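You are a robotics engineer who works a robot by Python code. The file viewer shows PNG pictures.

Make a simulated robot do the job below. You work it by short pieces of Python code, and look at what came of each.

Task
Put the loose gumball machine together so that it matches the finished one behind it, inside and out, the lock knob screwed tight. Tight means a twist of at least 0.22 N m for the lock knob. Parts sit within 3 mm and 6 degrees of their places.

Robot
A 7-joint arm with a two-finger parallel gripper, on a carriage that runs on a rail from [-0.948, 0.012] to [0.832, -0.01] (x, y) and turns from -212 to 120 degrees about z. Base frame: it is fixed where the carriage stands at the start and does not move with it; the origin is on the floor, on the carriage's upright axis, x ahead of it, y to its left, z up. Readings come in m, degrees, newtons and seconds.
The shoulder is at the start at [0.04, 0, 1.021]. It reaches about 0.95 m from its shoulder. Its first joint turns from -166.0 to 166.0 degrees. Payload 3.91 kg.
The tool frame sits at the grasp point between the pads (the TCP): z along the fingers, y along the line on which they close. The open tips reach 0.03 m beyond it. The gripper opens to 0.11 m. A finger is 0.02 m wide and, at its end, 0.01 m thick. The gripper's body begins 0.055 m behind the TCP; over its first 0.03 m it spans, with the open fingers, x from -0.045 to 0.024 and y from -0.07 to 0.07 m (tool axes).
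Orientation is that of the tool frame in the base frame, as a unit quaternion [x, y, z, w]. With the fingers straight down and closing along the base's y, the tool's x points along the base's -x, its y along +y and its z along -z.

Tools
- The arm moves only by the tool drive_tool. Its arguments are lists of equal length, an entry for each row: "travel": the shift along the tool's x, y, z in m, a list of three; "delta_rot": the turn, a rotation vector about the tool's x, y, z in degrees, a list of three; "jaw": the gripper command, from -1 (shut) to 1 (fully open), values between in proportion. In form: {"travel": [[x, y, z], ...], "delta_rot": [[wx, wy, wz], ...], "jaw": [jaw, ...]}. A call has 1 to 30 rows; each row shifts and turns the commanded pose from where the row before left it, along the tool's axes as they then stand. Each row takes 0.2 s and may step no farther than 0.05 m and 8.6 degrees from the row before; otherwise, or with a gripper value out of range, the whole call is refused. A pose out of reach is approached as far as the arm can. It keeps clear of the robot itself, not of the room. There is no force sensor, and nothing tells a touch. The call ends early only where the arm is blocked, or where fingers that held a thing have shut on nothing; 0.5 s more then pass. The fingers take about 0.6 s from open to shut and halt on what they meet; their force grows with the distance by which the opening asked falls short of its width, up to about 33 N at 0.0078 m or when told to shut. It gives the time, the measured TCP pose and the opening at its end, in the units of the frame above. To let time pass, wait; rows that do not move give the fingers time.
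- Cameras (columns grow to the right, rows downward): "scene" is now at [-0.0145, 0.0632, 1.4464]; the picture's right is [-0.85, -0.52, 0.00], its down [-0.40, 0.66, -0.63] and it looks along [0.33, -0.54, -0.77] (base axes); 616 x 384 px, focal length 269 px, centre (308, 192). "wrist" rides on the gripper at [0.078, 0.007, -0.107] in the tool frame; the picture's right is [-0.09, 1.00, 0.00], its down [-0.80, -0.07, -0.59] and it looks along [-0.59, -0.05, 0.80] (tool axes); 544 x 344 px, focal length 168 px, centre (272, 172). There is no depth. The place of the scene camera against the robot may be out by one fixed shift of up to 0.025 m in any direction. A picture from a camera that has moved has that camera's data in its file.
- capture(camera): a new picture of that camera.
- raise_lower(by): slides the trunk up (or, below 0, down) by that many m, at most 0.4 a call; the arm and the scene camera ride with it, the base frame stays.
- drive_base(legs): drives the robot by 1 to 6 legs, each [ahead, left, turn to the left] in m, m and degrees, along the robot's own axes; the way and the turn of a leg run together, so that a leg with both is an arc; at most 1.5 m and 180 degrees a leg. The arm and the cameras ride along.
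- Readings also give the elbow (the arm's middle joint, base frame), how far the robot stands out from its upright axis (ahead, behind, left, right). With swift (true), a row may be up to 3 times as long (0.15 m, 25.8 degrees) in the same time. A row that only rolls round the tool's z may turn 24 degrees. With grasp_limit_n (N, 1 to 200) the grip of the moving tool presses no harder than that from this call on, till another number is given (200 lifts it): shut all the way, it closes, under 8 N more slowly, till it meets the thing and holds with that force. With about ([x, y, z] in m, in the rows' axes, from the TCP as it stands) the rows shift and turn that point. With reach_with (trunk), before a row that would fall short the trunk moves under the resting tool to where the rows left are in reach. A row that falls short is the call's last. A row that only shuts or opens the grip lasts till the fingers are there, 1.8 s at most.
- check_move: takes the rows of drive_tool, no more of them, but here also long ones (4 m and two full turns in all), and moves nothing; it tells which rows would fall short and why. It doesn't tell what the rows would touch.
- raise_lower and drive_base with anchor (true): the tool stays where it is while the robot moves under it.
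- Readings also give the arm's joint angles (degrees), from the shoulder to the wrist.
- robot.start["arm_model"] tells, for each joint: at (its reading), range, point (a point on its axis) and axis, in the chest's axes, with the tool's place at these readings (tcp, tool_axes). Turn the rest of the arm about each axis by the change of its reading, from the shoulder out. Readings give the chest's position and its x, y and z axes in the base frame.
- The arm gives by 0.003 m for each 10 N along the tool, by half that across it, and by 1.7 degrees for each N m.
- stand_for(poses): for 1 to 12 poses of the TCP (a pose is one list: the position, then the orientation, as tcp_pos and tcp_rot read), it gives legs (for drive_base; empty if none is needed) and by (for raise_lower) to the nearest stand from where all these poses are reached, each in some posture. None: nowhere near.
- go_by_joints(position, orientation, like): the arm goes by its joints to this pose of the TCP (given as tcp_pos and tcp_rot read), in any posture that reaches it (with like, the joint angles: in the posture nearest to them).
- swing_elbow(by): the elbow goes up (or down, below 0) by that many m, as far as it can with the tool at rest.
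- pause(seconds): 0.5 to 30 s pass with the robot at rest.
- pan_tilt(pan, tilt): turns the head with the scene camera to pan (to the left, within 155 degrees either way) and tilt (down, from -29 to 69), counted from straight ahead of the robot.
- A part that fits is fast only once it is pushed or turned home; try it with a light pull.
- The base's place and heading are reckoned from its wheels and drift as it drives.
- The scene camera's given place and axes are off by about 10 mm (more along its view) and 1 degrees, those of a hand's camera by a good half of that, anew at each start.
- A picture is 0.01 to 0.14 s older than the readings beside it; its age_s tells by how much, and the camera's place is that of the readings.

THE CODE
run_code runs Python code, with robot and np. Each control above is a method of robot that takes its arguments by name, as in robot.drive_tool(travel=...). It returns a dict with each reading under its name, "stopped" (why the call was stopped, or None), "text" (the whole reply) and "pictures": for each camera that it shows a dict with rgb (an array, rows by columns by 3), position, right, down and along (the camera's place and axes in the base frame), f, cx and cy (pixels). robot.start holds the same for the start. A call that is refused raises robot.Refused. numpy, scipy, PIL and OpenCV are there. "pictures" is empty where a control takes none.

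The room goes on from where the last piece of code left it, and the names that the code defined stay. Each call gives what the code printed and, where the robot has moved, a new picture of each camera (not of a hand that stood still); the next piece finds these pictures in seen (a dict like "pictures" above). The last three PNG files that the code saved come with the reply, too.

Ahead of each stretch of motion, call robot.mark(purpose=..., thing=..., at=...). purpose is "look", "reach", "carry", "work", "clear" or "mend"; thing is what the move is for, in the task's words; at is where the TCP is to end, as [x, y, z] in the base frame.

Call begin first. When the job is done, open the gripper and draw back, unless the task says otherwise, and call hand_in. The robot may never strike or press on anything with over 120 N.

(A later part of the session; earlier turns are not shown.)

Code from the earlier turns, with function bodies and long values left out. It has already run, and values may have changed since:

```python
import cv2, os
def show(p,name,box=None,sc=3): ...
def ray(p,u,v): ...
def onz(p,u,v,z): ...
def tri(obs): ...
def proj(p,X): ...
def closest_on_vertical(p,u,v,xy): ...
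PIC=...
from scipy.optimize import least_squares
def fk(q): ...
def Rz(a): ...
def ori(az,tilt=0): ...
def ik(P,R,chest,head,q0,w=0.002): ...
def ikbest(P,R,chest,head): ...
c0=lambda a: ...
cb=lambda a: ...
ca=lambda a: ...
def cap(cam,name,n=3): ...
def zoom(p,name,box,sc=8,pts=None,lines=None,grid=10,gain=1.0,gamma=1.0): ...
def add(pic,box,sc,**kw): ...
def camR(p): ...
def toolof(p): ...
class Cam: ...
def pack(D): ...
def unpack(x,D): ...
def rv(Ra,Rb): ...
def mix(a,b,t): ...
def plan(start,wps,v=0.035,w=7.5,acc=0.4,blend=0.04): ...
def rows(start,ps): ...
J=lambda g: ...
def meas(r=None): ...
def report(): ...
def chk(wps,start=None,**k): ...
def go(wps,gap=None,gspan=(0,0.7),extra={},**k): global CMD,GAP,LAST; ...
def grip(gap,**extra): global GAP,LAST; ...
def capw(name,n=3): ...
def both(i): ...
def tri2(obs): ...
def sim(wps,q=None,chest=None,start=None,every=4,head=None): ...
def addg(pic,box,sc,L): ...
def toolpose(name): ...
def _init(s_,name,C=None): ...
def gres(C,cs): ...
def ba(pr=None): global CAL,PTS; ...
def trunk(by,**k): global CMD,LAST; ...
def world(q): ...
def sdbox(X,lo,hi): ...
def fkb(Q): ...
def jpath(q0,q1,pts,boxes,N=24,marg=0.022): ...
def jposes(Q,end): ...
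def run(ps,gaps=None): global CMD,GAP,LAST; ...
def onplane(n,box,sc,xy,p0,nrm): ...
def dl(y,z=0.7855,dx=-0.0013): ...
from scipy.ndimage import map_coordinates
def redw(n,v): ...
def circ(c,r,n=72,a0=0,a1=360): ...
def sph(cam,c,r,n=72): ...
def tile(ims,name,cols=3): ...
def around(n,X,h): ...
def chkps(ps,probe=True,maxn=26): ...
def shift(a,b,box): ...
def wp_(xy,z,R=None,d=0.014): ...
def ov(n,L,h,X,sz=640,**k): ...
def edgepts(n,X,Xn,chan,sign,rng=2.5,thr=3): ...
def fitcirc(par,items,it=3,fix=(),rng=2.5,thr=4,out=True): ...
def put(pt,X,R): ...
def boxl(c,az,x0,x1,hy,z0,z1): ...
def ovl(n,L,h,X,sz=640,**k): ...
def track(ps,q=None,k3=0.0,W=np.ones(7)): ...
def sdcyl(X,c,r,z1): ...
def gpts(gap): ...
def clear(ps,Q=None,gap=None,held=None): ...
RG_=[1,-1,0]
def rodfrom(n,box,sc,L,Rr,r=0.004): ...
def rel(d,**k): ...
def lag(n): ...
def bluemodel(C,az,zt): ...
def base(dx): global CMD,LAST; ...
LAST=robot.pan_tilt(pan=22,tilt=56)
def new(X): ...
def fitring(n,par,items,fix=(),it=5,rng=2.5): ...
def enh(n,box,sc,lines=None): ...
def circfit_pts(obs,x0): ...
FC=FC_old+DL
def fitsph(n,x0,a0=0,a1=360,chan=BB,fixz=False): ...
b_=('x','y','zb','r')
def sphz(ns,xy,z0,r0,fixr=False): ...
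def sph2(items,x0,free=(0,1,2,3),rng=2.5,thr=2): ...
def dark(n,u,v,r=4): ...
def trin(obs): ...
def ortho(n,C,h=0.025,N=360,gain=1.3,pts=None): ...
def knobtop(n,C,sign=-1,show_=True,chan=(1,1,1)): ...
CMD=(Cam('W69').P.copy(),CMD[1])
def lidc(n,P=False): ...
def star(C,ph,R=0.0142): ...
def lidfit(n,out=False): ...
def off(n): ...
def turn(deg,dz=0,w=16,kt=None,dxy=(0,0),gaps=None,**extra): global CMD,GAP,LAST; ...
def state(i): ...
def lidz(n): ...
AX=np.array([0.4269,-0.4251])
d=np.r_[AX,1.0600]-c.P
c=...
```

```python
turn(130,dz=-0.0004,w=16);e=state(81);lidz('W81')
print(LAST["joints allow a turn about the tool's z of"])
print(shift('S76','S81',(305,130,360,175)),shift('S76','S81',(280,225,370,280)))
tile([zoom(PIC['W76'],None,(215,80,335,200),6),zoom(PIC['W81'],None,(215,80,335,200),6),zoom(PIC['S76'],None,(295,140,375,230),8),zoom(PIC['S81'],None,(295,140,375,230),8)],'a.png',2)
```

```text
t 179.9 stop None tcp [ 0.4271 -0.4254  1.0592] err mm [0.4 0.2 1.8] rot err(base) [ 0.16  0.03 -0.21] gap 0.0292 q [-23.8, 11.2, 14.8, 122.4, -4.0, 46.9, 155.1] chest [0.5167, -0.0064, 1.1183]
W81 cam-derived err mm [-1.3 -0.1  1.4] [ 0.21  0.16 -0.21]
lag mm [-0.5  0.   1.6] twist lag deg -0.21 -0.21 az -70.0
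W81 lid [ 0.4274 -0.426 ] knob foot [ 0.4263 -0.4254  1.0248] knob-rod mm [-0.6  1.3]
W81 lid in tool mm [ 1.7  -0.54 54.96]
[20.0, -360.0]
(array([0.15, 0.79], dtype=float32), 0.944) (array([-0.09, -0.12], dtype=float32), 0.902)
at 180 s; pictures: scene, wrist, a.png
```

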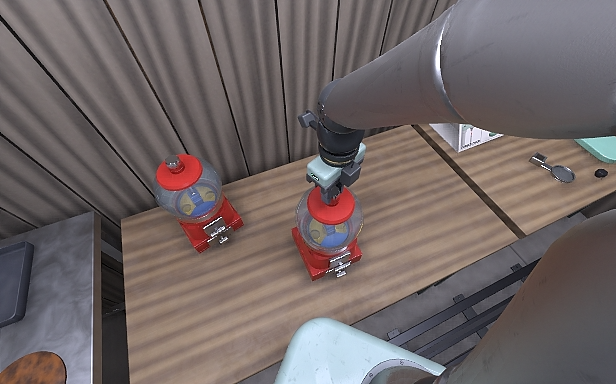

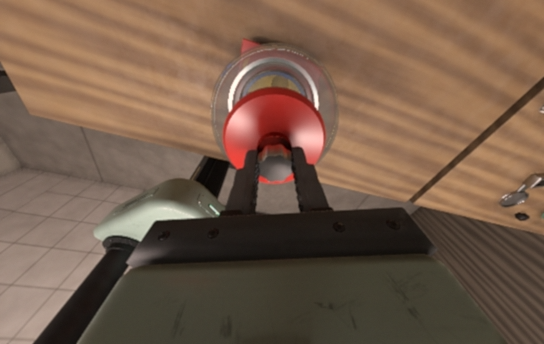

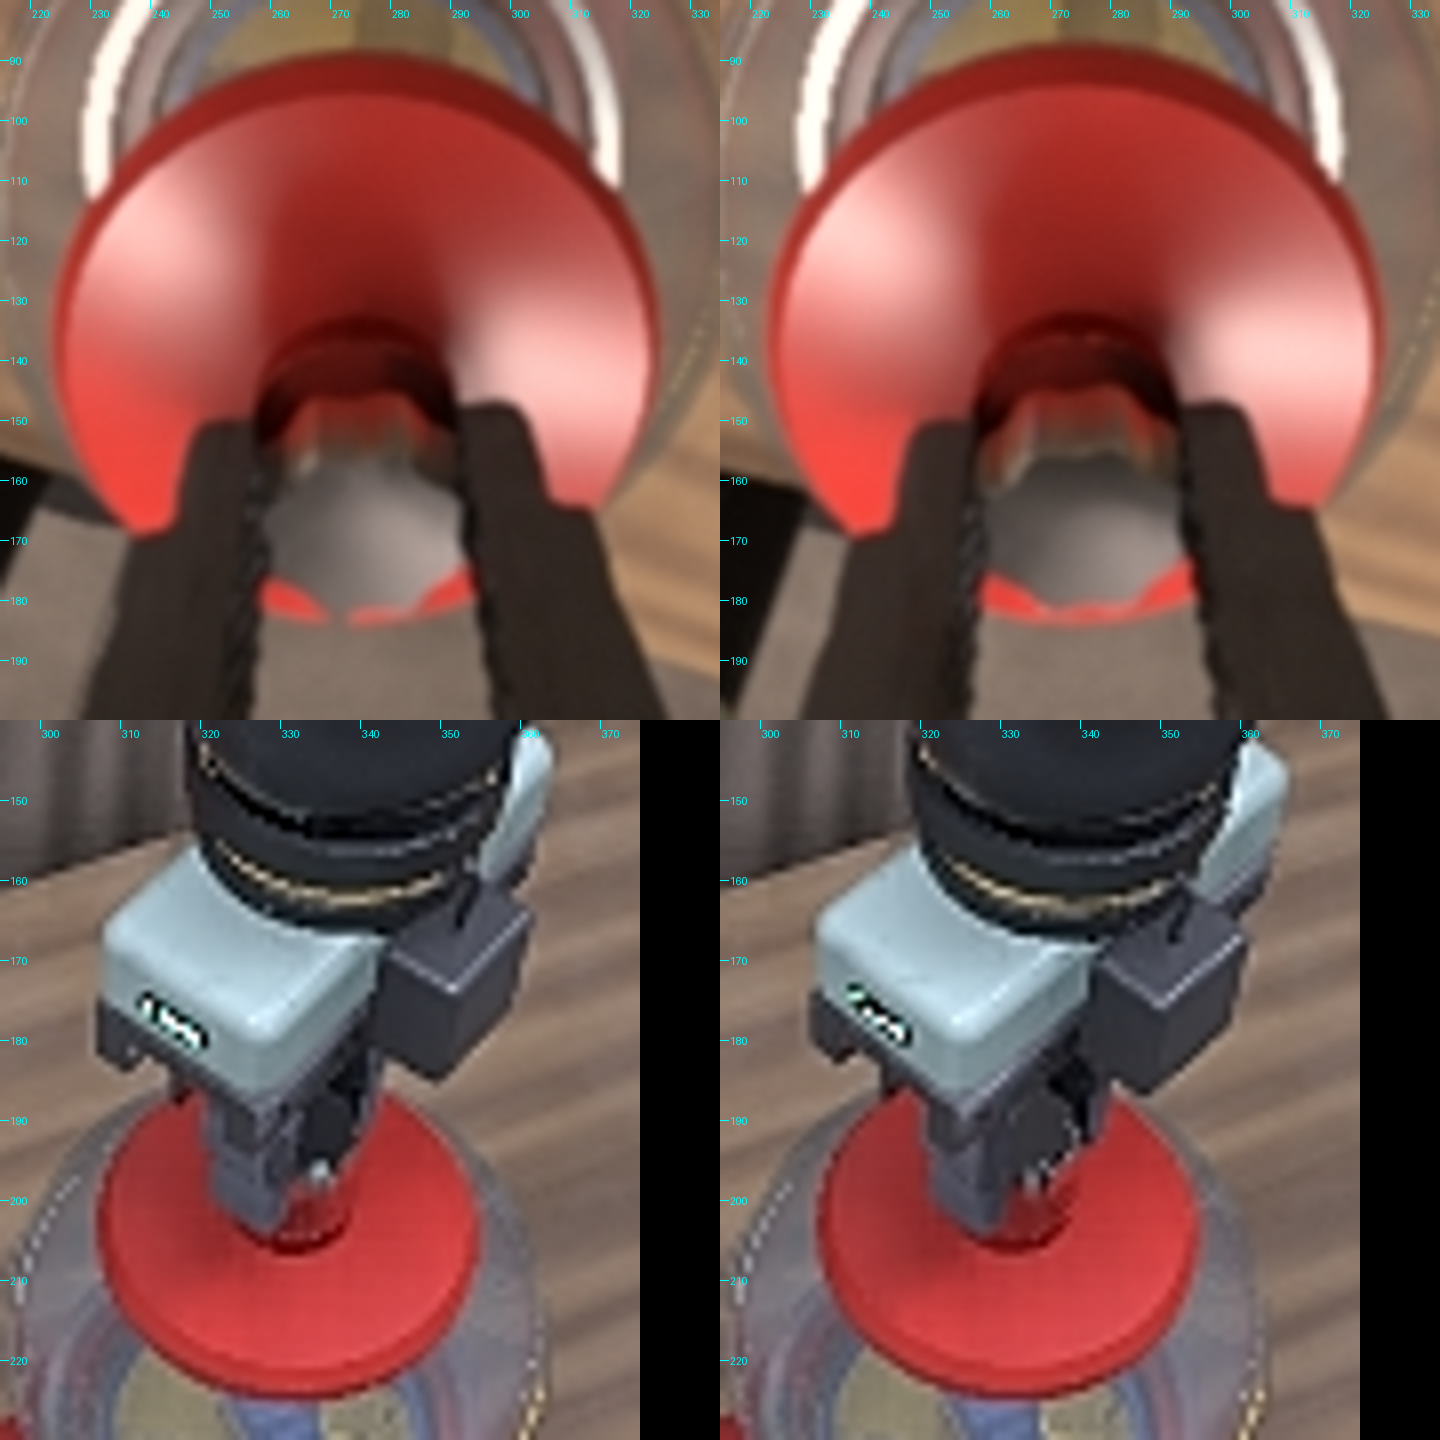

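```python
grip(0.044)
turn(-315,dz=0.0011,dxy=(0.0003,-0.0001),w=22);both(82);lidz('W82')
grip(0.0);state(83)
turn(170,dz=-0.0016,w=16);e=state(84);lidz('W84')
tile([zoom(PIC['W83'],None,(235,120,315,200),8),zoom(PIC['W84'],None,(235,120,315,200),8),zoom(PIC['S78'],None,(315,175,355,215),16,gain=1.4),zoom(PIC['S82'],None,(315,175,355,215),16,gain=1.4)],'a.png',2)
```

```text
t 180.5 stop None tcp [ 0.4269 -0.4261  1.0573] err mm [ 0.2 -0.5 -0.1] rot err(base) [0.16 0.03 0.04] gap 0.0445 q [-23.8, 11.4, 14.8, 122.4, -4.1, 46.7, 154.8] chest [0.5166, -0.0066, 1.1182]
t 184.2 stop None tcp [ 0.4283 -0.4256  1.0594] err mm [1.3 0.1 0.9] rot err(base) [0.   0.   0.35] gap 0.0445 q [26.0, 31.6, 78.1, 122.4, -37.8, 56.8, -128.5] chest [0.518, -0.0063, 1.1178]
W82 cam-derived err mm [0.6 0.  2.1] [0.04 0.07 0.34]
W82 lid in tool mm [ 0.01 -0.76 56.37]
t 185.3 stop None tcp [ 0.4262 -0.4252  1.0603] err mm [-0.8  0.5  1.8] rot err(base) [ 0.06 -0.1  -0.07] gap 0.0291 q [26.0, 31.5, 78.0, 122.4, -37.7, 56.7, -128.2] chest [0.5176, -0.0062, 1.1178]
W83 cam-derived err mm [0.8 0.3 0.8] [ 0.05  0.02 -0.04]
lag mm [-0.   0.4  1.3] twist lag deg -0.04 -0.07 az -115.0
W83 lid [ 0.4275 -0.4257] knob foot [ 0.427  -0.4254  1.0256] knob-rod mm [-0.  1.]
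t 188.1 stop None tcp [ 0.4274 -0.4268  1.0585] err mm [ 0.4 -1.1  1.6] rot err(base) [-0.07  0.09 -0.21] gap 0.0291 q [-2.9, 13.3, 38.2, 122.6, -11.3, 47.4, 17.0] chest [0.5177, -0.006, 1.1178]
W84 cam-derived err mm [0.1 0.3 2.5] [-0.12  0.13 -0.26]
lag mm [ 0.2 -0.4  2.1] twist lag deg -0.26 -0.21 az 75.0
W84 lid [ 0.4277 -0.4257] knob foot [ 0.4272 -0.4261  1.0253] knob-rod mm [-0.2  0.2]
W84 lid in tool mm [ 1.28  0.39 56.53]
at 188 s; pictures: scene, wrist, a.png
```

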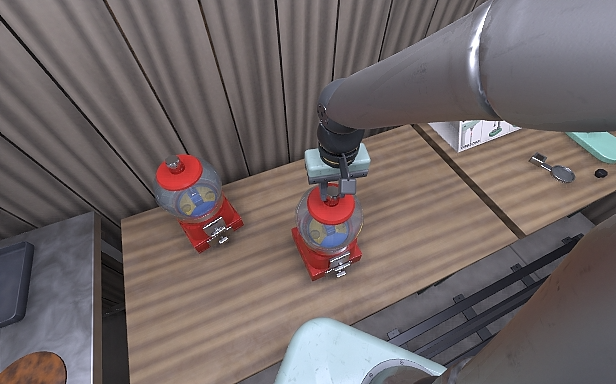

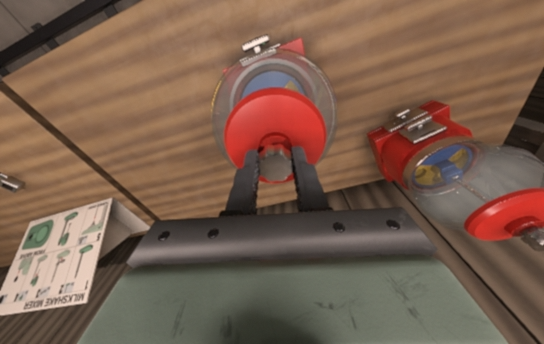

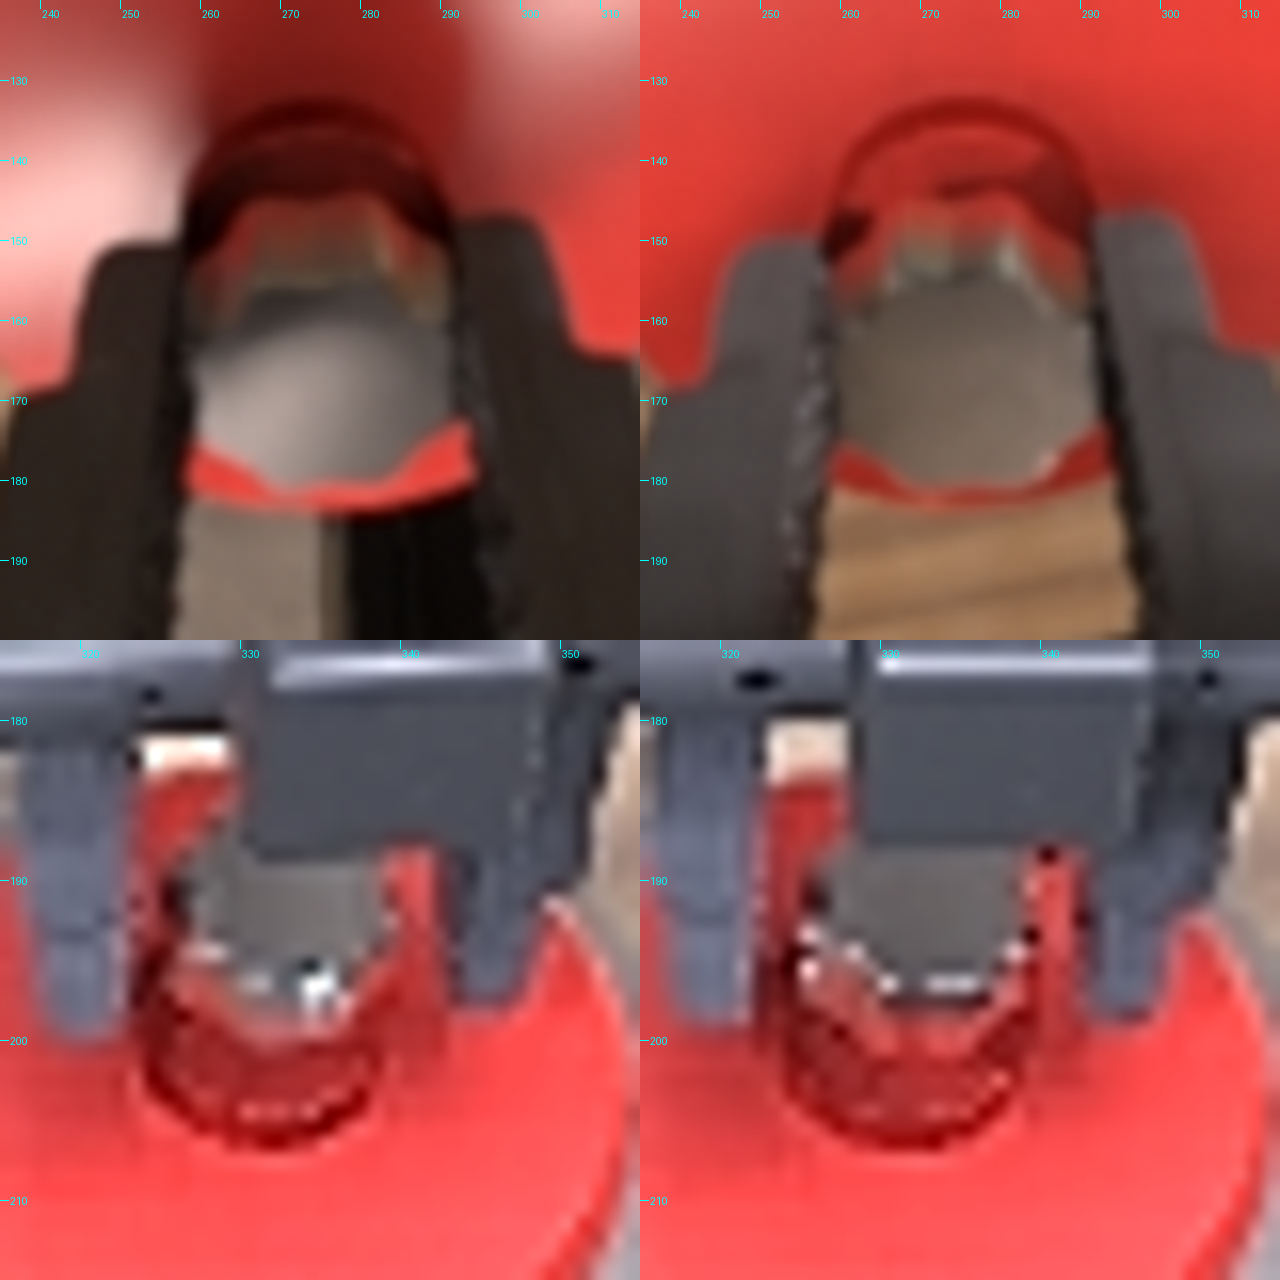

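```python
turn(140,dz=-0.0002,w=14);e=state(85);lidz('W85')
tile([zoom(PIC['W84'],None,(235,120,315,200),8),zoom(PIC['W85'],None,(235,120,315,200),8)],'a.png',2)
```

```text
t 190.6 stop None tcp [ 0.4273 -0.4254  1.0588] err mm [0.3 0.3 2.1] rot err(base) [ 0.1  -0.06  0.07] gap 0.0291 q [-20.6, 11.3, 18.2, 122.4, -4.8, 47.0, 150.6] chest [0.5166, -0.0078, 1.117]
W85 cam-derived err mm [-0.   1.5  1.5] [ 0.07 -0.03 -0.06]
lag mm [0.1 0.9 1.8] twist lag deg -0.06 0.07 az -65.0
W85 lid [ 0.4279 -0.425 ] knob foot [ 0.4272 -0.4247  1.0248] knob-rod mm [-0.4  0.9]
W85 lid in tool mm [ 1.21 -0.4  55.38]
at 191 s; pictures: scene, wrist, a.png
```

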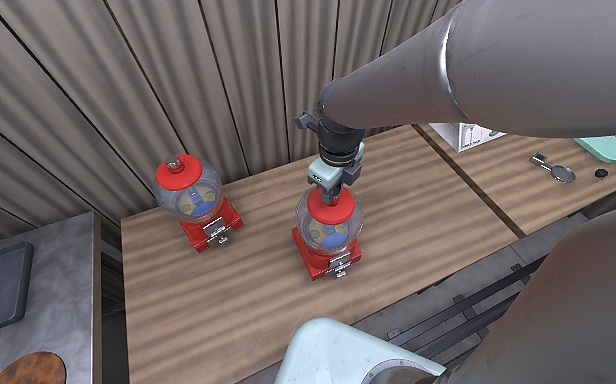

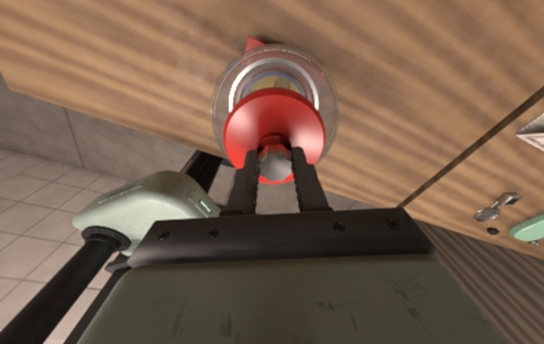

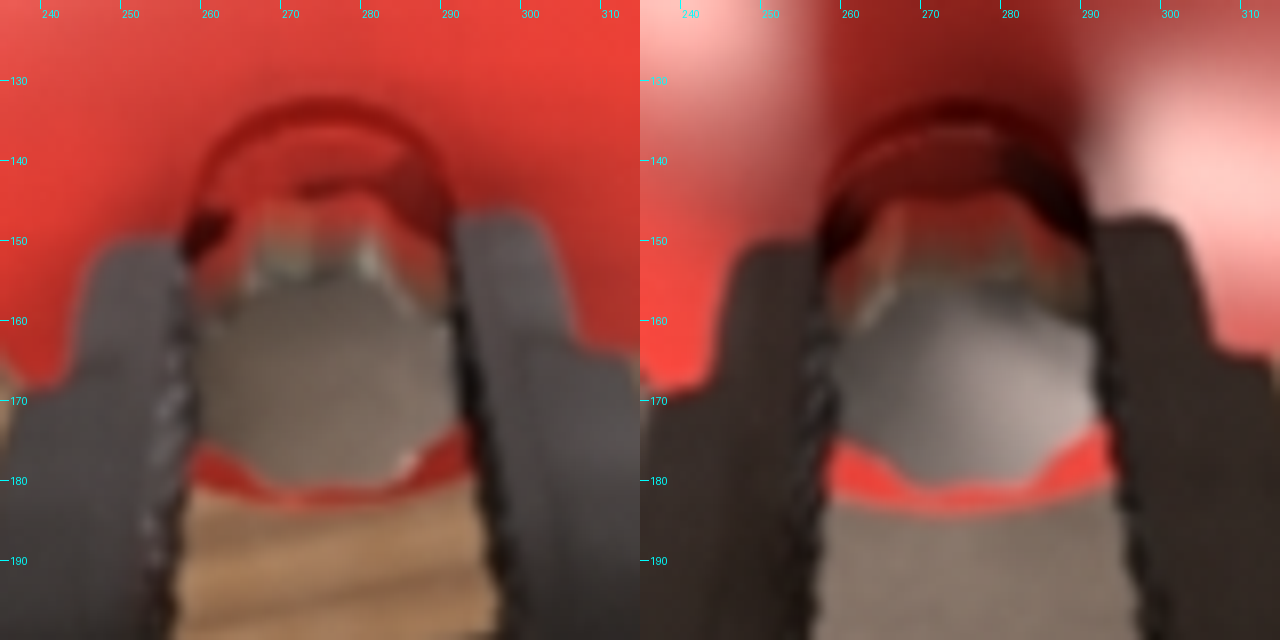

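```python
def knobz(n):
    c=Cam(n);az=np.degrees(np.arctan2(c.T[1,0],c.T[0,0]))
    p=fitcirc(dict(x=0.4275,y=-0.4254,zb=0.9958,r=0.0535,zt=1.0088,r2=0.0498),[(n,b_,(-100,100),RG_,1)],fix=('zb','zt','r2'),out=False)
    A=np.radians(az+180+np.r_[np.arange(-62,-26,3.),np.arange(28,64,3.)]);r=0.0146+0.0007*np.cos(8*(A-np.radians(az-22.5)));r2=0.0146+0.0007*np.cos(8*(A+.01-np.radians(az-22.5)));z=1.048
    X=lambda z,A,r:np.c_[p['x']+r*np.cos(A),p['y']+r*np.sin(A),np.full(len(A),z)]
    for it in range(3):
        e,nr,ok=edgepts(n,X(z,A,r),X(z,A+.01,r2),RG_,-1,3,4)
        z=least_squares(lambda q:((c.proj(X(q[0],A,r))-e)*nr).sum(1)[ok],[z],loss='cauchy',f_scale=.4,x_scale=1e-3).x[0]
    print(n,'az',round(az),'tcp z',c.P[2].round(4),'lid r',round(p['r'],4),'knob top',round(z,4),ok.sum());return z
for i in (73,74,75,76,77,78,79,80,81,82,83,84,85): knobz('W%d'%i)
```

```text
W73 az -90 tcp z 1.0645 lid r 0.0559 knob top 1.0474 23
W74 az -90 tcp z 1.062 lid r 0.0562 knob top 1.0458 24
W75 az 120 tcp z 1.0618 lid r 0.0561 knob top 1.0466 24
W76 az -65 tcp z 1.0598 lid r 0.0557 knob top 1.0446 24
W77 az -65 tcp z 1.0594 lid r 0.056 knob top 1.0449 24
W78 az -110 tcp z 1.0594 lid r 0.0561 knob top 1.0452 24
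W79 az -110 tcp z 1.0595 lid r 0.0559 knob top 1.045 24
W80 az 60 tcp z 1.0588 lid r 0.0556 knob top 1.0454 24
W81 az -70 tcp z 1.0585 lid r 0.0561 knob top 1.0436 24
W82 az -115 tcp z 1.0595 lid r 0.0559 knob top 1.044 24
W83 az -115 tcp z 1.0593 lid r 0.0558 knob top 1.0436 24
W84 az 75 tcp z 1.059 lid r 0.0557 knob top 1.0445 24
W85 az -65 tcp z 1.0585 lid r 0.0559 knob top 1.0429 24
at 191 s; pictures: none, as the robot has not moved
```

```python
grip(0.044)
turn(-315,dz=0.0003,w=22)
grip(0.0);state(86)
turn(315,dz=-0.0012,w=17);e=state(87);knobz('W86');knobz('W87')
tile([zoom(PIC['W86'],None,(235,120,315,200),8),zoom(PIC['W87'],None,(235,120,315,200),8)],'a.png',2)
```

```text
t 191.1 stop None tcp [ 0.4274 -0.4254  1.0589] err mm [0.4 0.3 2.2] rot err(base) [ 0.1  -0.06  0.  ] gap 0.0443 q [-20.6, 11.3, 18.2, 122.4, -4.8, 47.0, 150.6] chest [0.5166, -0.0078, 1.117]
t 194.8 stop None tcp [ 0.4274 -0.4252  1.0592] err mm [0.4 0.5 2.2] rot err(base) [-0.07  0.09  0.21] gap 0.0443 q [26.3, 31.9, 78.6, 122.6, -38.2, 56.9, -132.9] chest [0.5167, -0.0078, 1.1171]
t 196.3 stop None tcp [ 0.4268 -0.4252  1.0578] err mm [-0.2  0.5  0.8] rot err(base) [-0.07  0.09  0.37] gap 0.0292 q [26.3, 32.0, 78.5, 122.6, -38.3, 56.8, -132.9] chest [0.5166, -0.0079, 1.1171]
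W86 cam-derived err mm [-0.5  0.3  0.4] [-0.07 -0.01  0.18]
lag mm [-0.3  0.4  0.6] twist lag deg 0.18 0.37 az -110.0
W86 lid [ 0.4271 -0.4261] knob foot [ 0.4268 -0.4255  1.0237] knob-rod mm [0.1 1.3]
t 200.7 stop None tcp [ 0.4266 -0.4264  1.0576] err mm [-0.4 -0.7  1.8] rot err(base) [-0.16 -0.04 -0.09] gap 0.0292 q [-23.9, 11.2, 14.6, 122.7, -3.8, 46.4, 149.8] chest [0.5166, -0.0076, 1.1172]
W87 cam-derived err mm [0.3 2.1 2.3] [-0.1   0.08 -0.14]
lag mm [-0.1  0.7  2.1] twist lag deg -0.14 -0.09 az -65.0
W87 lid [ 0.4277 -0.4252] knob foot [ 0.4269 -0.4251  1.0242] knob-rod mm [-0.4  0.8]
W86 az -110 tcp z 1.0574 lid r 0.0558 knob top 1.0423 24
W87 az -65 tcp z 1.0579 lid r 0.0563 knob top 1.0419 24
at 201 s; pictures: scene, wrist, a.png
```

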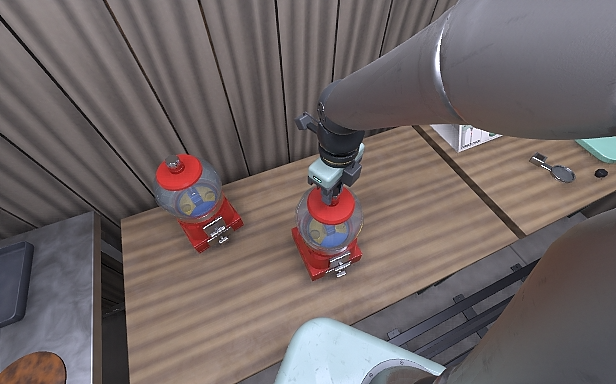

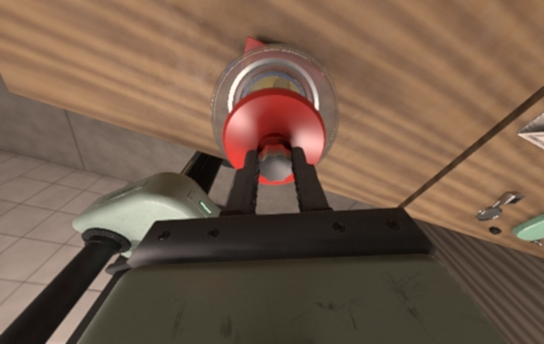

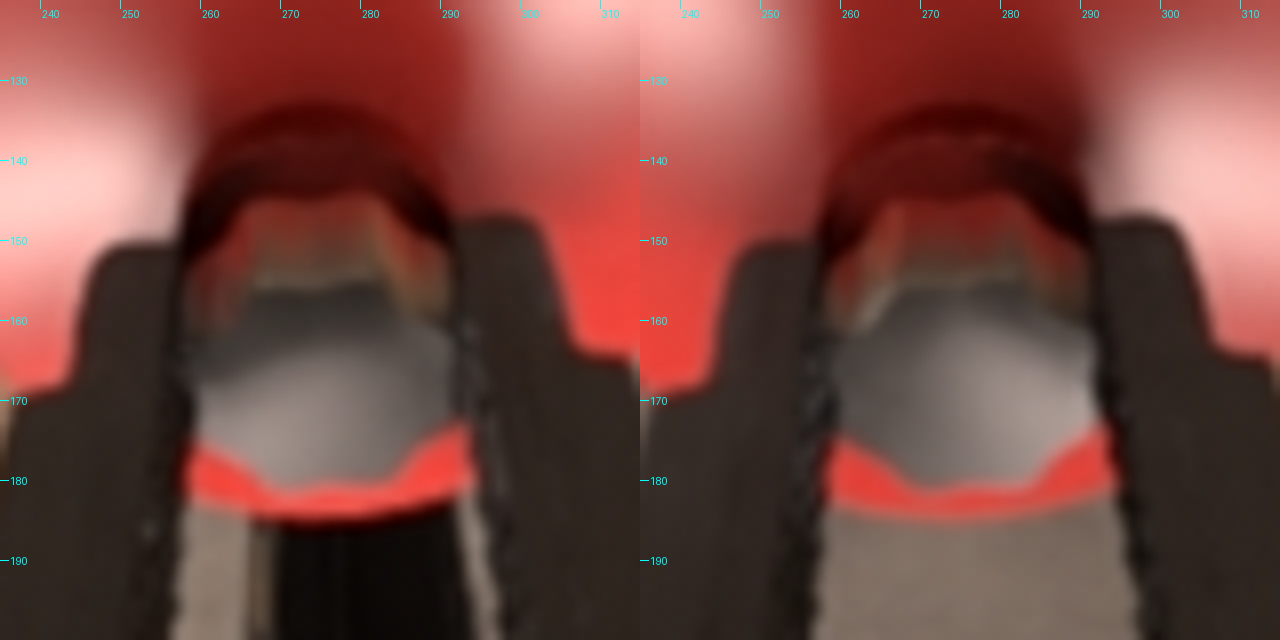

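```python
grip(0.044)
turn(-315,dz=0.0005,w=22)
grip(0.0);state(88)
turn(170,dz=-0.0008,w=15);e=state(89);knobz('W88');knobz('W89')
tile([zoom(PIC['W88'],None,(235,120,315,200),8),zoom(PIC['W89'],None,(235,120,315,200),8)],'a.png',2)
```

```text
t 201.7 stop None tcp [ 0.4258 -0.4255  1.0557] err mm [-1.2  0.2 -0.1] rot err(base) [-0.06 -0.1  -0.25] gap 0.0443 q [-23.9, 11.3, 14.6, 122.8, -3.9, 46.2, 149.9] chest [0.5166, -0.0078, 1.1171]
t 205.4 stop None tcp [ 0.4264 -0.4253  1.0554] err mm [-0.6  0.4 -0.9] rot err(base) [0.12 0.23 0.05] gap 0.0443 q [25.8, 32.2, 77.9, 122.6, -38.8, 56.8, -132.5] chest [0.5167, -0.0078, 1.1171]
t 206.5 stop None tcp [ 0.4267 -0.4254  1.0554] err mm [-0.3  0.3 -0.9] rot err(base) [0.12 0.23 0.05] gap 0.0293 q [25.8, 32.2, 78.0, 122.6, -38.7, 56.8, -132.5] chest [0.5168, -0.0079, 1.1171]
W88 cam-derived err mm [-0.2  0.3 -0.8] [0.1  0.09 0.29]
lag mm [-0.2  0.3 -0.8] twist lag deg 0.29 0.05 az -110.0
W88 lid [ 0.4274 -0.4256] knob foot [ 0.4268 -0.4254  1.022 ] knob-rod mm [-0.3  0.9]
t 209.6 stop None tcp [ 0.4268 -0.4252  1.0544] err mm [-0.2  0.5 -1.1] rot err(base) [-0.07  0.09  0.59] gap 0.0292 q [-2.6, 13.7, 38.5, 122.9, -11.6, 46.8, 11.6] chest [0.5166, -0.0077, 1.1171]
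W89 cam-derived err mm [-0.1  0.9  1. ] [-0.07 -0.03  0.4 ]
lag mm [-0.1  0.7 -0. ] twist lag deg 0.4 0.59 az 80.0
W89 lid [ 0.4274 -0.425 ] knob foot [ 0.4269 -0.4253  1.0218] knob-rod mm [-0.1  0.4]
W88 az -110 tcp z 1.0557 lid r 0.056 knob top 1.048 0
W89 az 80 tcp z 1.0555 lid r 0.056 knob top 1.0427 24
at 210 s; pictures: scene, wrist, a.png
```

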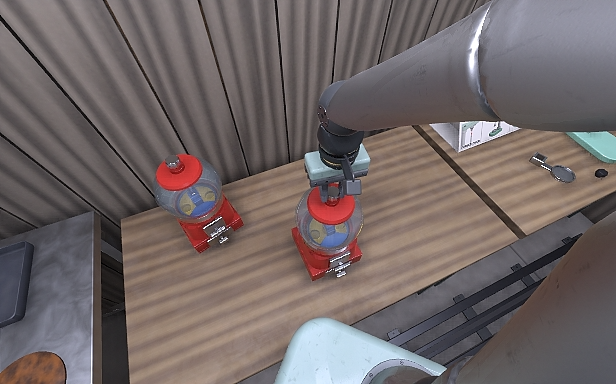

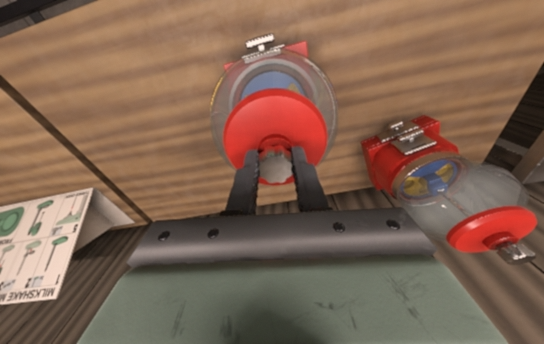

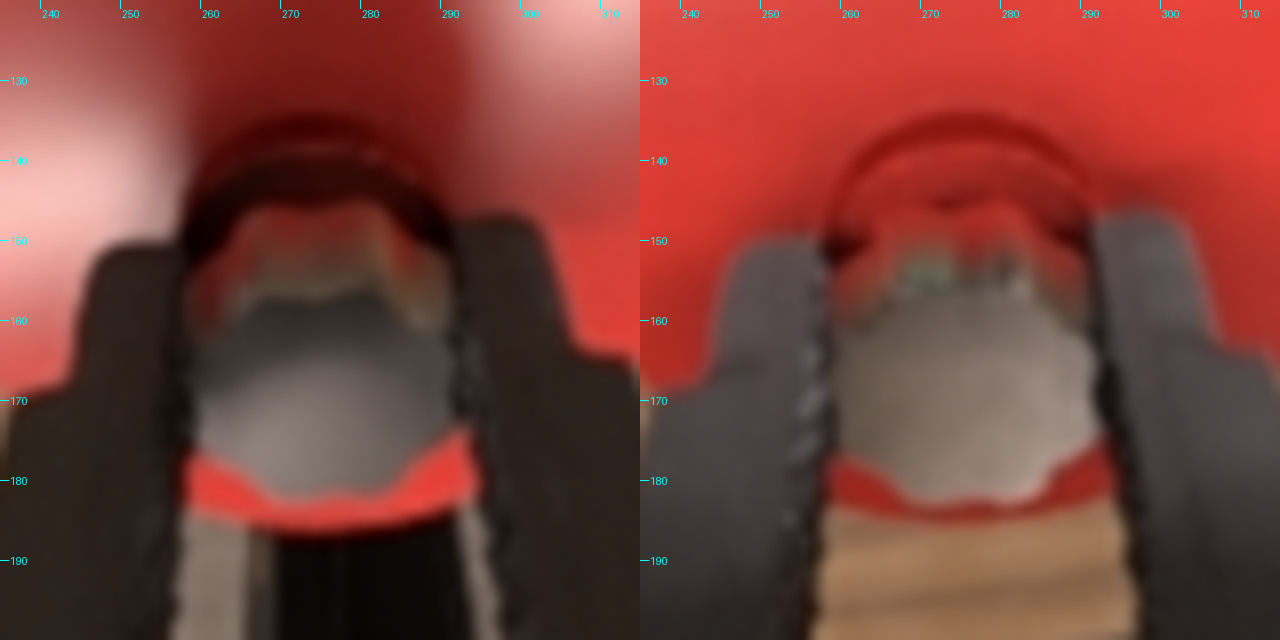

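```python
def lobes(n):
    c=Cam(n);az=np.degrees(np.arctan2(c.T[1,0],c.T[0,0]));C=c.P+c.T@np.array([0,0,0.0103]);a=PIC[n]['rgb']@np.array(RG_,float)
    B=np.radians(np.arange(-60,60.1,2.));A=B+np.radians(az+180);r=np.arange(0.011,0.0175,0.00005);X=C+np.stack([np.outer(np.cos(A),r),np.outer(np.sin(A),r),np.zeros((len(A),len(r)))],2)
    u=c.proj(X.reshape(-1,3));v=map_coordinates(a,[u[:,1]-.5,u[:,0]-.5],order=3).reshape(len(A),-1);re=r[np.gradient(v,axis=1).argmax(1)]
    M=np.c_[np.ones_like(B),np.cos(B),np.sin(B),np.cos(8*B),np.sin(8*B)];k=least_squares(lambda k:(M@k-re)*1e3,[.014,0,0,0,0],loss='cauchy',f_scale=.3,x_scale=1e-3).x
    ph=np.degrees(np.arctan2(-k[4],-k[3]))/8;print(n,'lobes behind the hand by',ph.round(1),'amp',np.hypot(*k[3:]).round(5));return ph
for i in(79,80,81,83,84,85,86,87,88,89): lobes('W%d'%i)
turn(12,w=3);state(90);lobes('W90')
print(shift('S89','S90',(285,235,370,285)))
tile([zoom(PIC['W89'],None,(235,120,315,200),8),zoom(PIC['W90'],None,(235,120,315,200),8)],'a.png',2)
```

```text
W79 lobes behind the hand by 0.2 amp 0.00047
W80 lobes behind the hand by -1.3 amp 0.00034
W81 lobes behind the hand by 0.9 amp 0.0004
W83 lobes behind the hand by -1.6 amp 0.00043
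W84 lobes behind the hand by -1.8 amp 0.00037
W85 lobes behind the hand by -0.1 amp 0.00045
W86 lobes behind the hand by -0.4 amp 0.00056
W87 lobes behind the hand by 0.4 amp 0.00052
W88 lobes behind the hand by 0.5 amp 0.00059
W89 lobes behind the hand by 0.4 amp 0.00055
t 211.0 stop None tcp [ 0.4267 -0.4256  1.0543] err mm [-0.3  0.1 -1.2] rot err(base) [ 0.06 -0.1   0.81] gap 0.0292 q [-4.6, 13.5, 36.2, 122.7, -10.8, 47.0, 22.5] chest [0.5166, -0.0077, 1.1171]
W90 cam-derived err mm [-1.5 -0.3  0.2] [ 0.08 -0.03  0.89]
lag mm [-0.9 -0.1 -0.5] twist lag deg 0.89 0.81 az 68.0
W90 lid [ 0.4272 -0.4251] knob foot [ 0.4264 -0.4257  1.0215] knob-rod mm [-0.3  0. ]
W90 lobes behind the hand by 1.1 amp 0.00054
(array([ 0.01, -0.01], dtype=float32), 0.994)
at 211 s; pictures: scene, wrist, a.png
```

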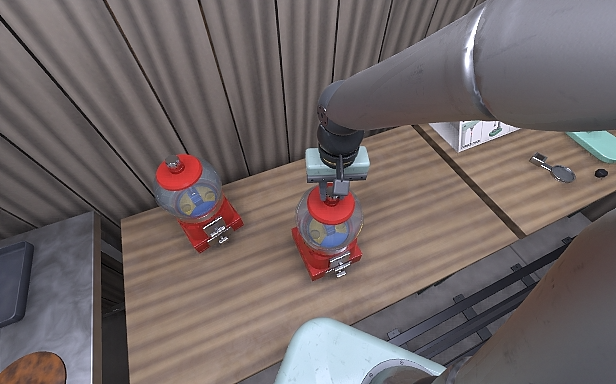

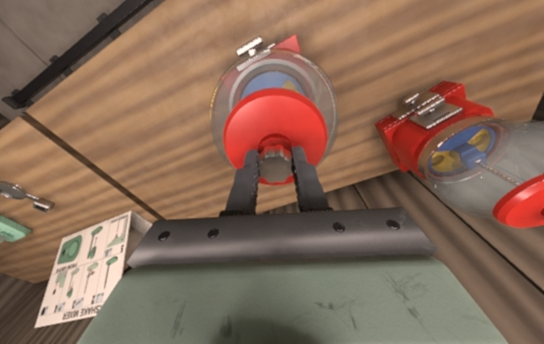

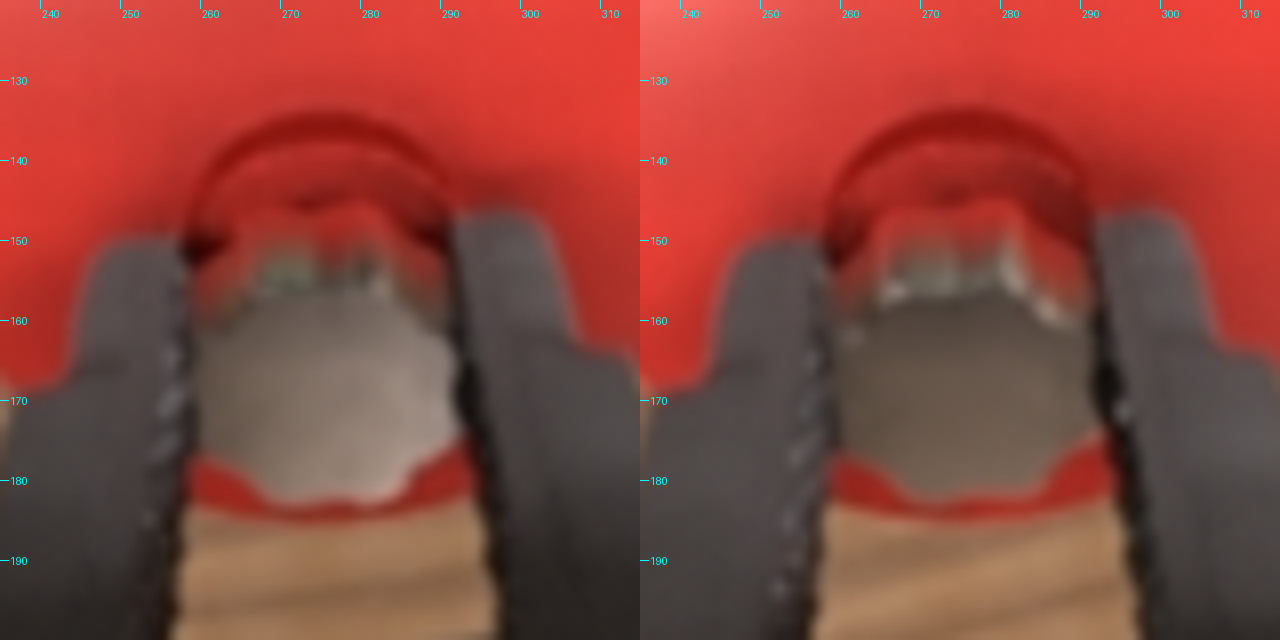

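```python
turn(8,w=2.5);state(91);lobes('W91')
print(shift('S89','S91',(285,235,370,285)))
tile([zoom(PIC['W90'],None,(235,120,315,200),8),zoom(PIC['W91'],None,(235,120,315,200),8)],'a.png',2)
```

```text
t 212.3 stop None tcp [ 0.4267 -0.4257  1.0543] err mm [-0.3 -0.  -1.2] rot err(base) [ 0.06 -0.1   0.67] gap 0.0302 q [-6.0, 13.3, 34.7, 122.7, -10.3, 46.9, 30.1] chest [0.5166, -0.0078, 1.1171]
W91 cam-derived err mm [-0.  -0.7 -1. ] [-0.03 -0.02  0.81]
lag mm [-0.2 -0.4 -1.1] twist lag deg 0.81 0.67 az 60.0
W91 lid [ 0.4279 -0.4251] knob foot [ 0.4269 -0.4259  1.0211] knob-rod mm [-0.6 -0.1]
W91 lobes behind the hand by 7.6 amp 0.00055
(array([ 0.  , -0.01], dtype=float32), 0.992)
at 212 s; pictures: scene, wrist, a.png
```

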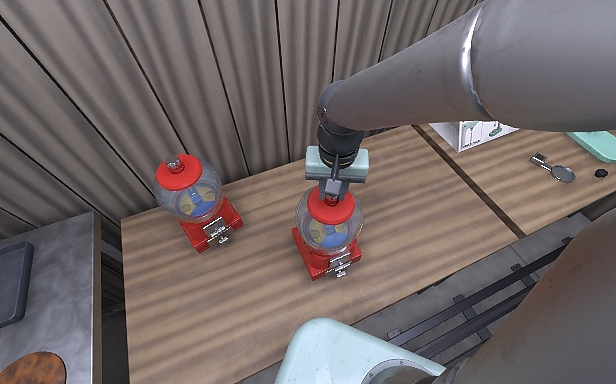

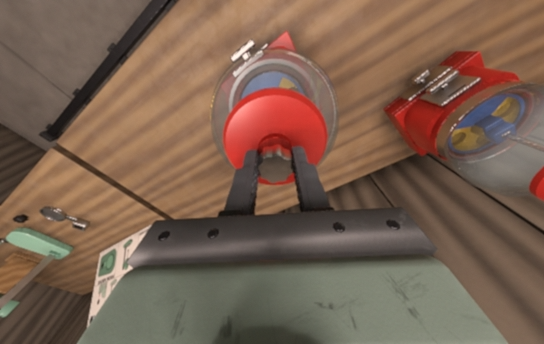

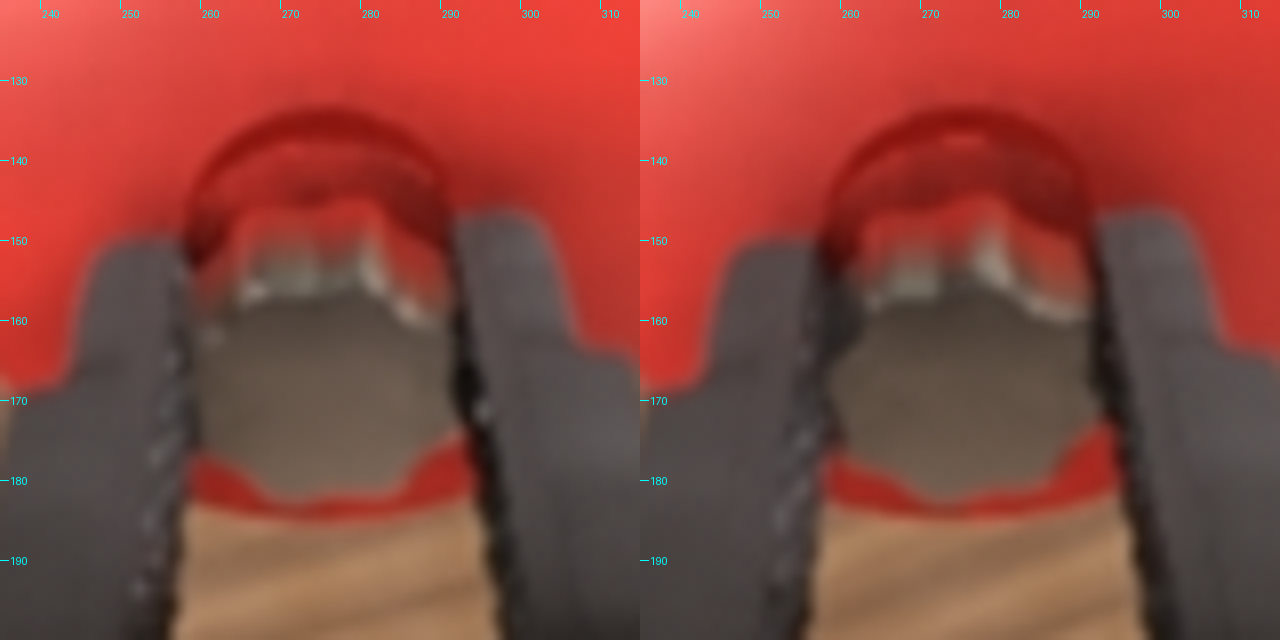

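```python
robot.mark(purpose='clear',thing='lock knob',at=[0.40,-0.40,1.17])
grip(0.06);state(92)
def imrot(a,b):
    "turn of the hand between two wrist pictures, from the far background"
    A=PIC[a]['rgb'].mean(2).astype(np.uint8);B=PIC[b]['rgb'].mean(2).astype(np.uint8);m=np.zeros_like(A);m[:,:120]=255;m[:205,380:]=255;m[:60,200:350]=255
    p=cv2.goodFeaturesToTrack(A,150,0.03,5,mask=m);q,st,_=cv2.calcOpticalFlowPyrLK(A,B,p,None,winSize=(11,11));p=p[st[:,0]==1,0]+.5;q=q[st[:,0]==1,0]+.5;c=Cam(a)
    X=np.array([c.onz(u,v,0.78) for u,v in p])
    f=lambda k:(c.proj((X-c.P-np.r_[k[1:]]*1e-3)@Rz(k[0])+c.P)-q).ravel()
    o=least_squares(f,np.zeros(4),loss='cauchy',f_scale=.3);print(a,b,'turn ccw deg, shift mm',o.x.round(2),len(p),np.median(np.abs(o.fun)).round(2))
imrot('W91','W92');imrot('W80','W91');imrot('W76','W77')
tile([zoom(PIC['W91'],None,(235,120,315,200),8),zoom(PIC['W92'],None,(235,120,315,200),8)],'a.png',2)
```

```text
t 212.8 stop None tcp [ 0.4263 -0.4249  1.0558] err mm [-0.7  0.8  0.3] rot err(base) [0.   0.   0.26] gap 0.0602 q [-6.0, 13.3, 34.6, 122.7, -10.2, 46.9, 30.6] chest [0.5166, -0.0078, 1.1171]
W92 cam-derived err mm [-1.1  0.3 -0.2] [ 0.01 -0.    0.13]
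lag mm [-0.9  0.6  0.1] twist lag deg 0.13 0.26 az 60.0
W92 lid [ 0.4272 -0.4246] knob foot [ 0.4264 -0.4253  1.0218] knob-rod mm [-0.4 -0. ]
W91 W92 turn ccw deg, shift mm [-0.72  0.03 -0.08  0.05] 106 0.23
W80 W91 turn ccw deg, shift mm [ 1.   -0.1   1.37 -4.2 ] 117 0.33
W76 W77 turn ccw deg, shift mm [-0.25 -1.41 -0.68 -1.63] 36 0.1
at 213 s; pictures: scene, wrist, a.png
```

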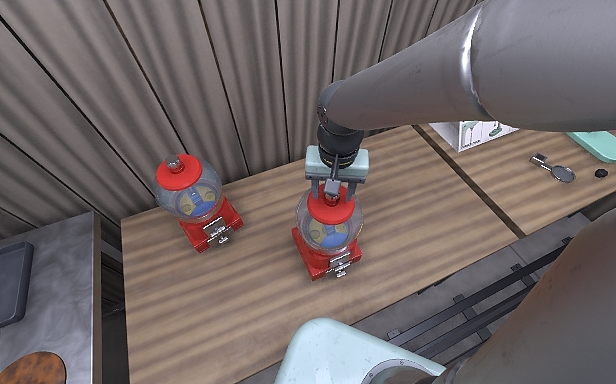

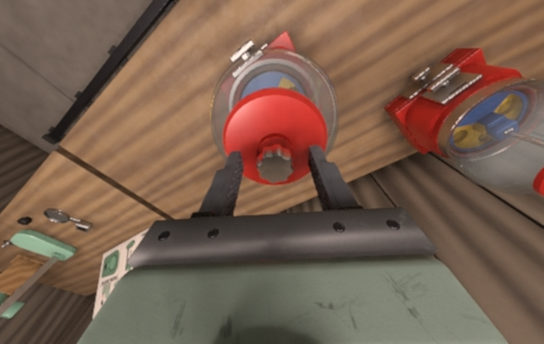

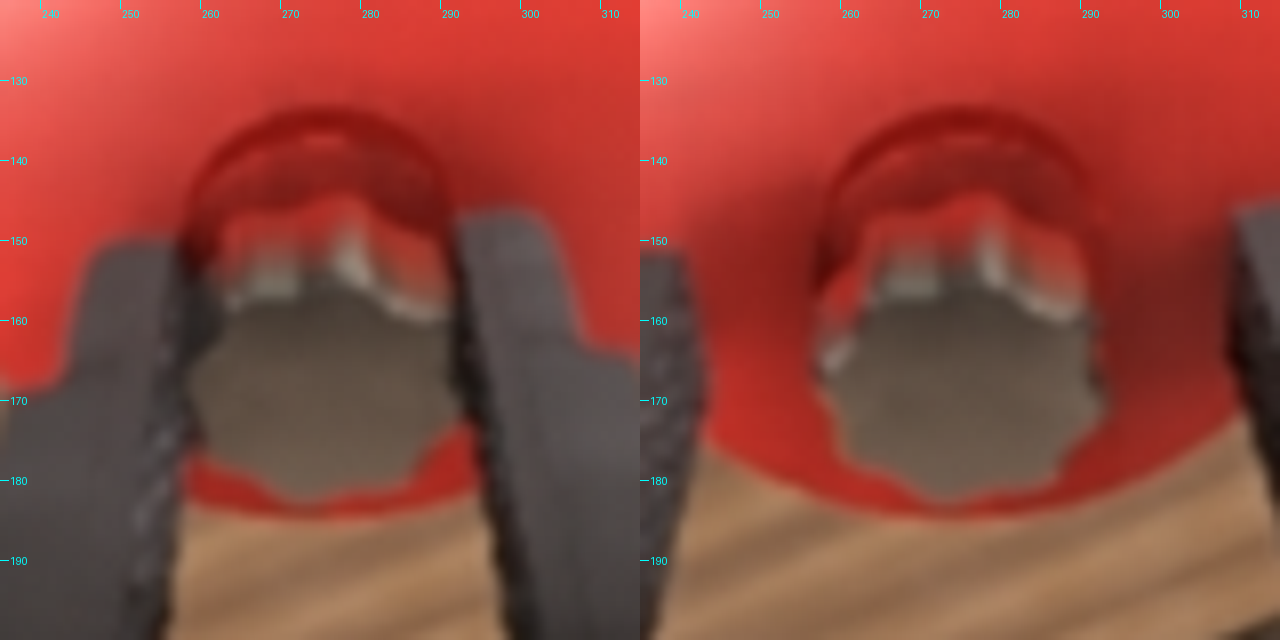

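```python
E=np.array([0.31,-0.38,1.16]);robot.mark(purpose='clear',thing='lock knob',at=list(E))
wps=[((CMD[0][0],CMD[0][1],1.125),CMD[1],0.025,0.03),(E,CMD[1],0.035)]
ps=plan(CMD,wps)
if chkps(ps,probe=False):
    go(wps,gap=0.11,extra=dict(grasp_limit_n=200));both(93)
    a=fitcirc(dict(x=0.427,y=-0.425,zb=0.995,r=0.0535),[('S93',b_,(-85,85),RG_,1)],fix=('y',))
    b=fitcirc(dict(x=FC[0],y=-0.6586,zb=0.995,r=0.0535),[('S93',b_,(-85,85),RG_,1)],fix=('y',))
    cs=Cam('S93');ims=[]
    for p,box in((b,(145,140,250,260)),(a,(280,170,385,290))):
        S=np.vstack([circ([p['x'],p['y'],1.0455],0.0145,16),circ([p['x'],p['y'],0.865],0.072,14,30,130)])
        ims.append(zoom(PIC['S93'],None,box,7.5,gain=1.2,pts=cs.proj(S)))
    tile(ims,'a.png',2)
    print('machine',shift('S66','S93',(285,228,370,285)),'finished',shift('S66','S93',(150,150,250,260)),'others',shift('S58','S93',(450,40,600,185)) )
```

```text
9 every row is in reach
9 rows t 215.0 stop None tcp [ 0.3104 -0.38    1.1592] err mm [ 0.4  0.  -0.8] rot err(base) [-0.2  -0.11  0.  ] gap 0.1101 q [7.3, 2.4, 26.7, 115.0, -0.9, 62.7, 3.5] chest [0.5165, -0.0079, 1.1171]
W93 cam-derived err mm [-0.6 -0.5 -0.2] [-0.28 -0.05 -0.  ]
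{'x': 0.4276, 'y': -0.425, 'zb': 0.9957, 'r': 0.0536}
[('S93', 42, 0.1)]
{'x': 0.7245, 'y': -0.6586, 'zb': 0.9941, 'r': 0.0533}
[('S93', 42, 0.1)]
machine (array([-0.07, -0.01], dtype=float32), 0.932) finished (array([ 0.01, -0.09], dtype=float32), 0.946) others (array([-0.06,  0.29], dtype=float32), 0.721)
at 215 s; pictures: scene, wrist, a.png
```

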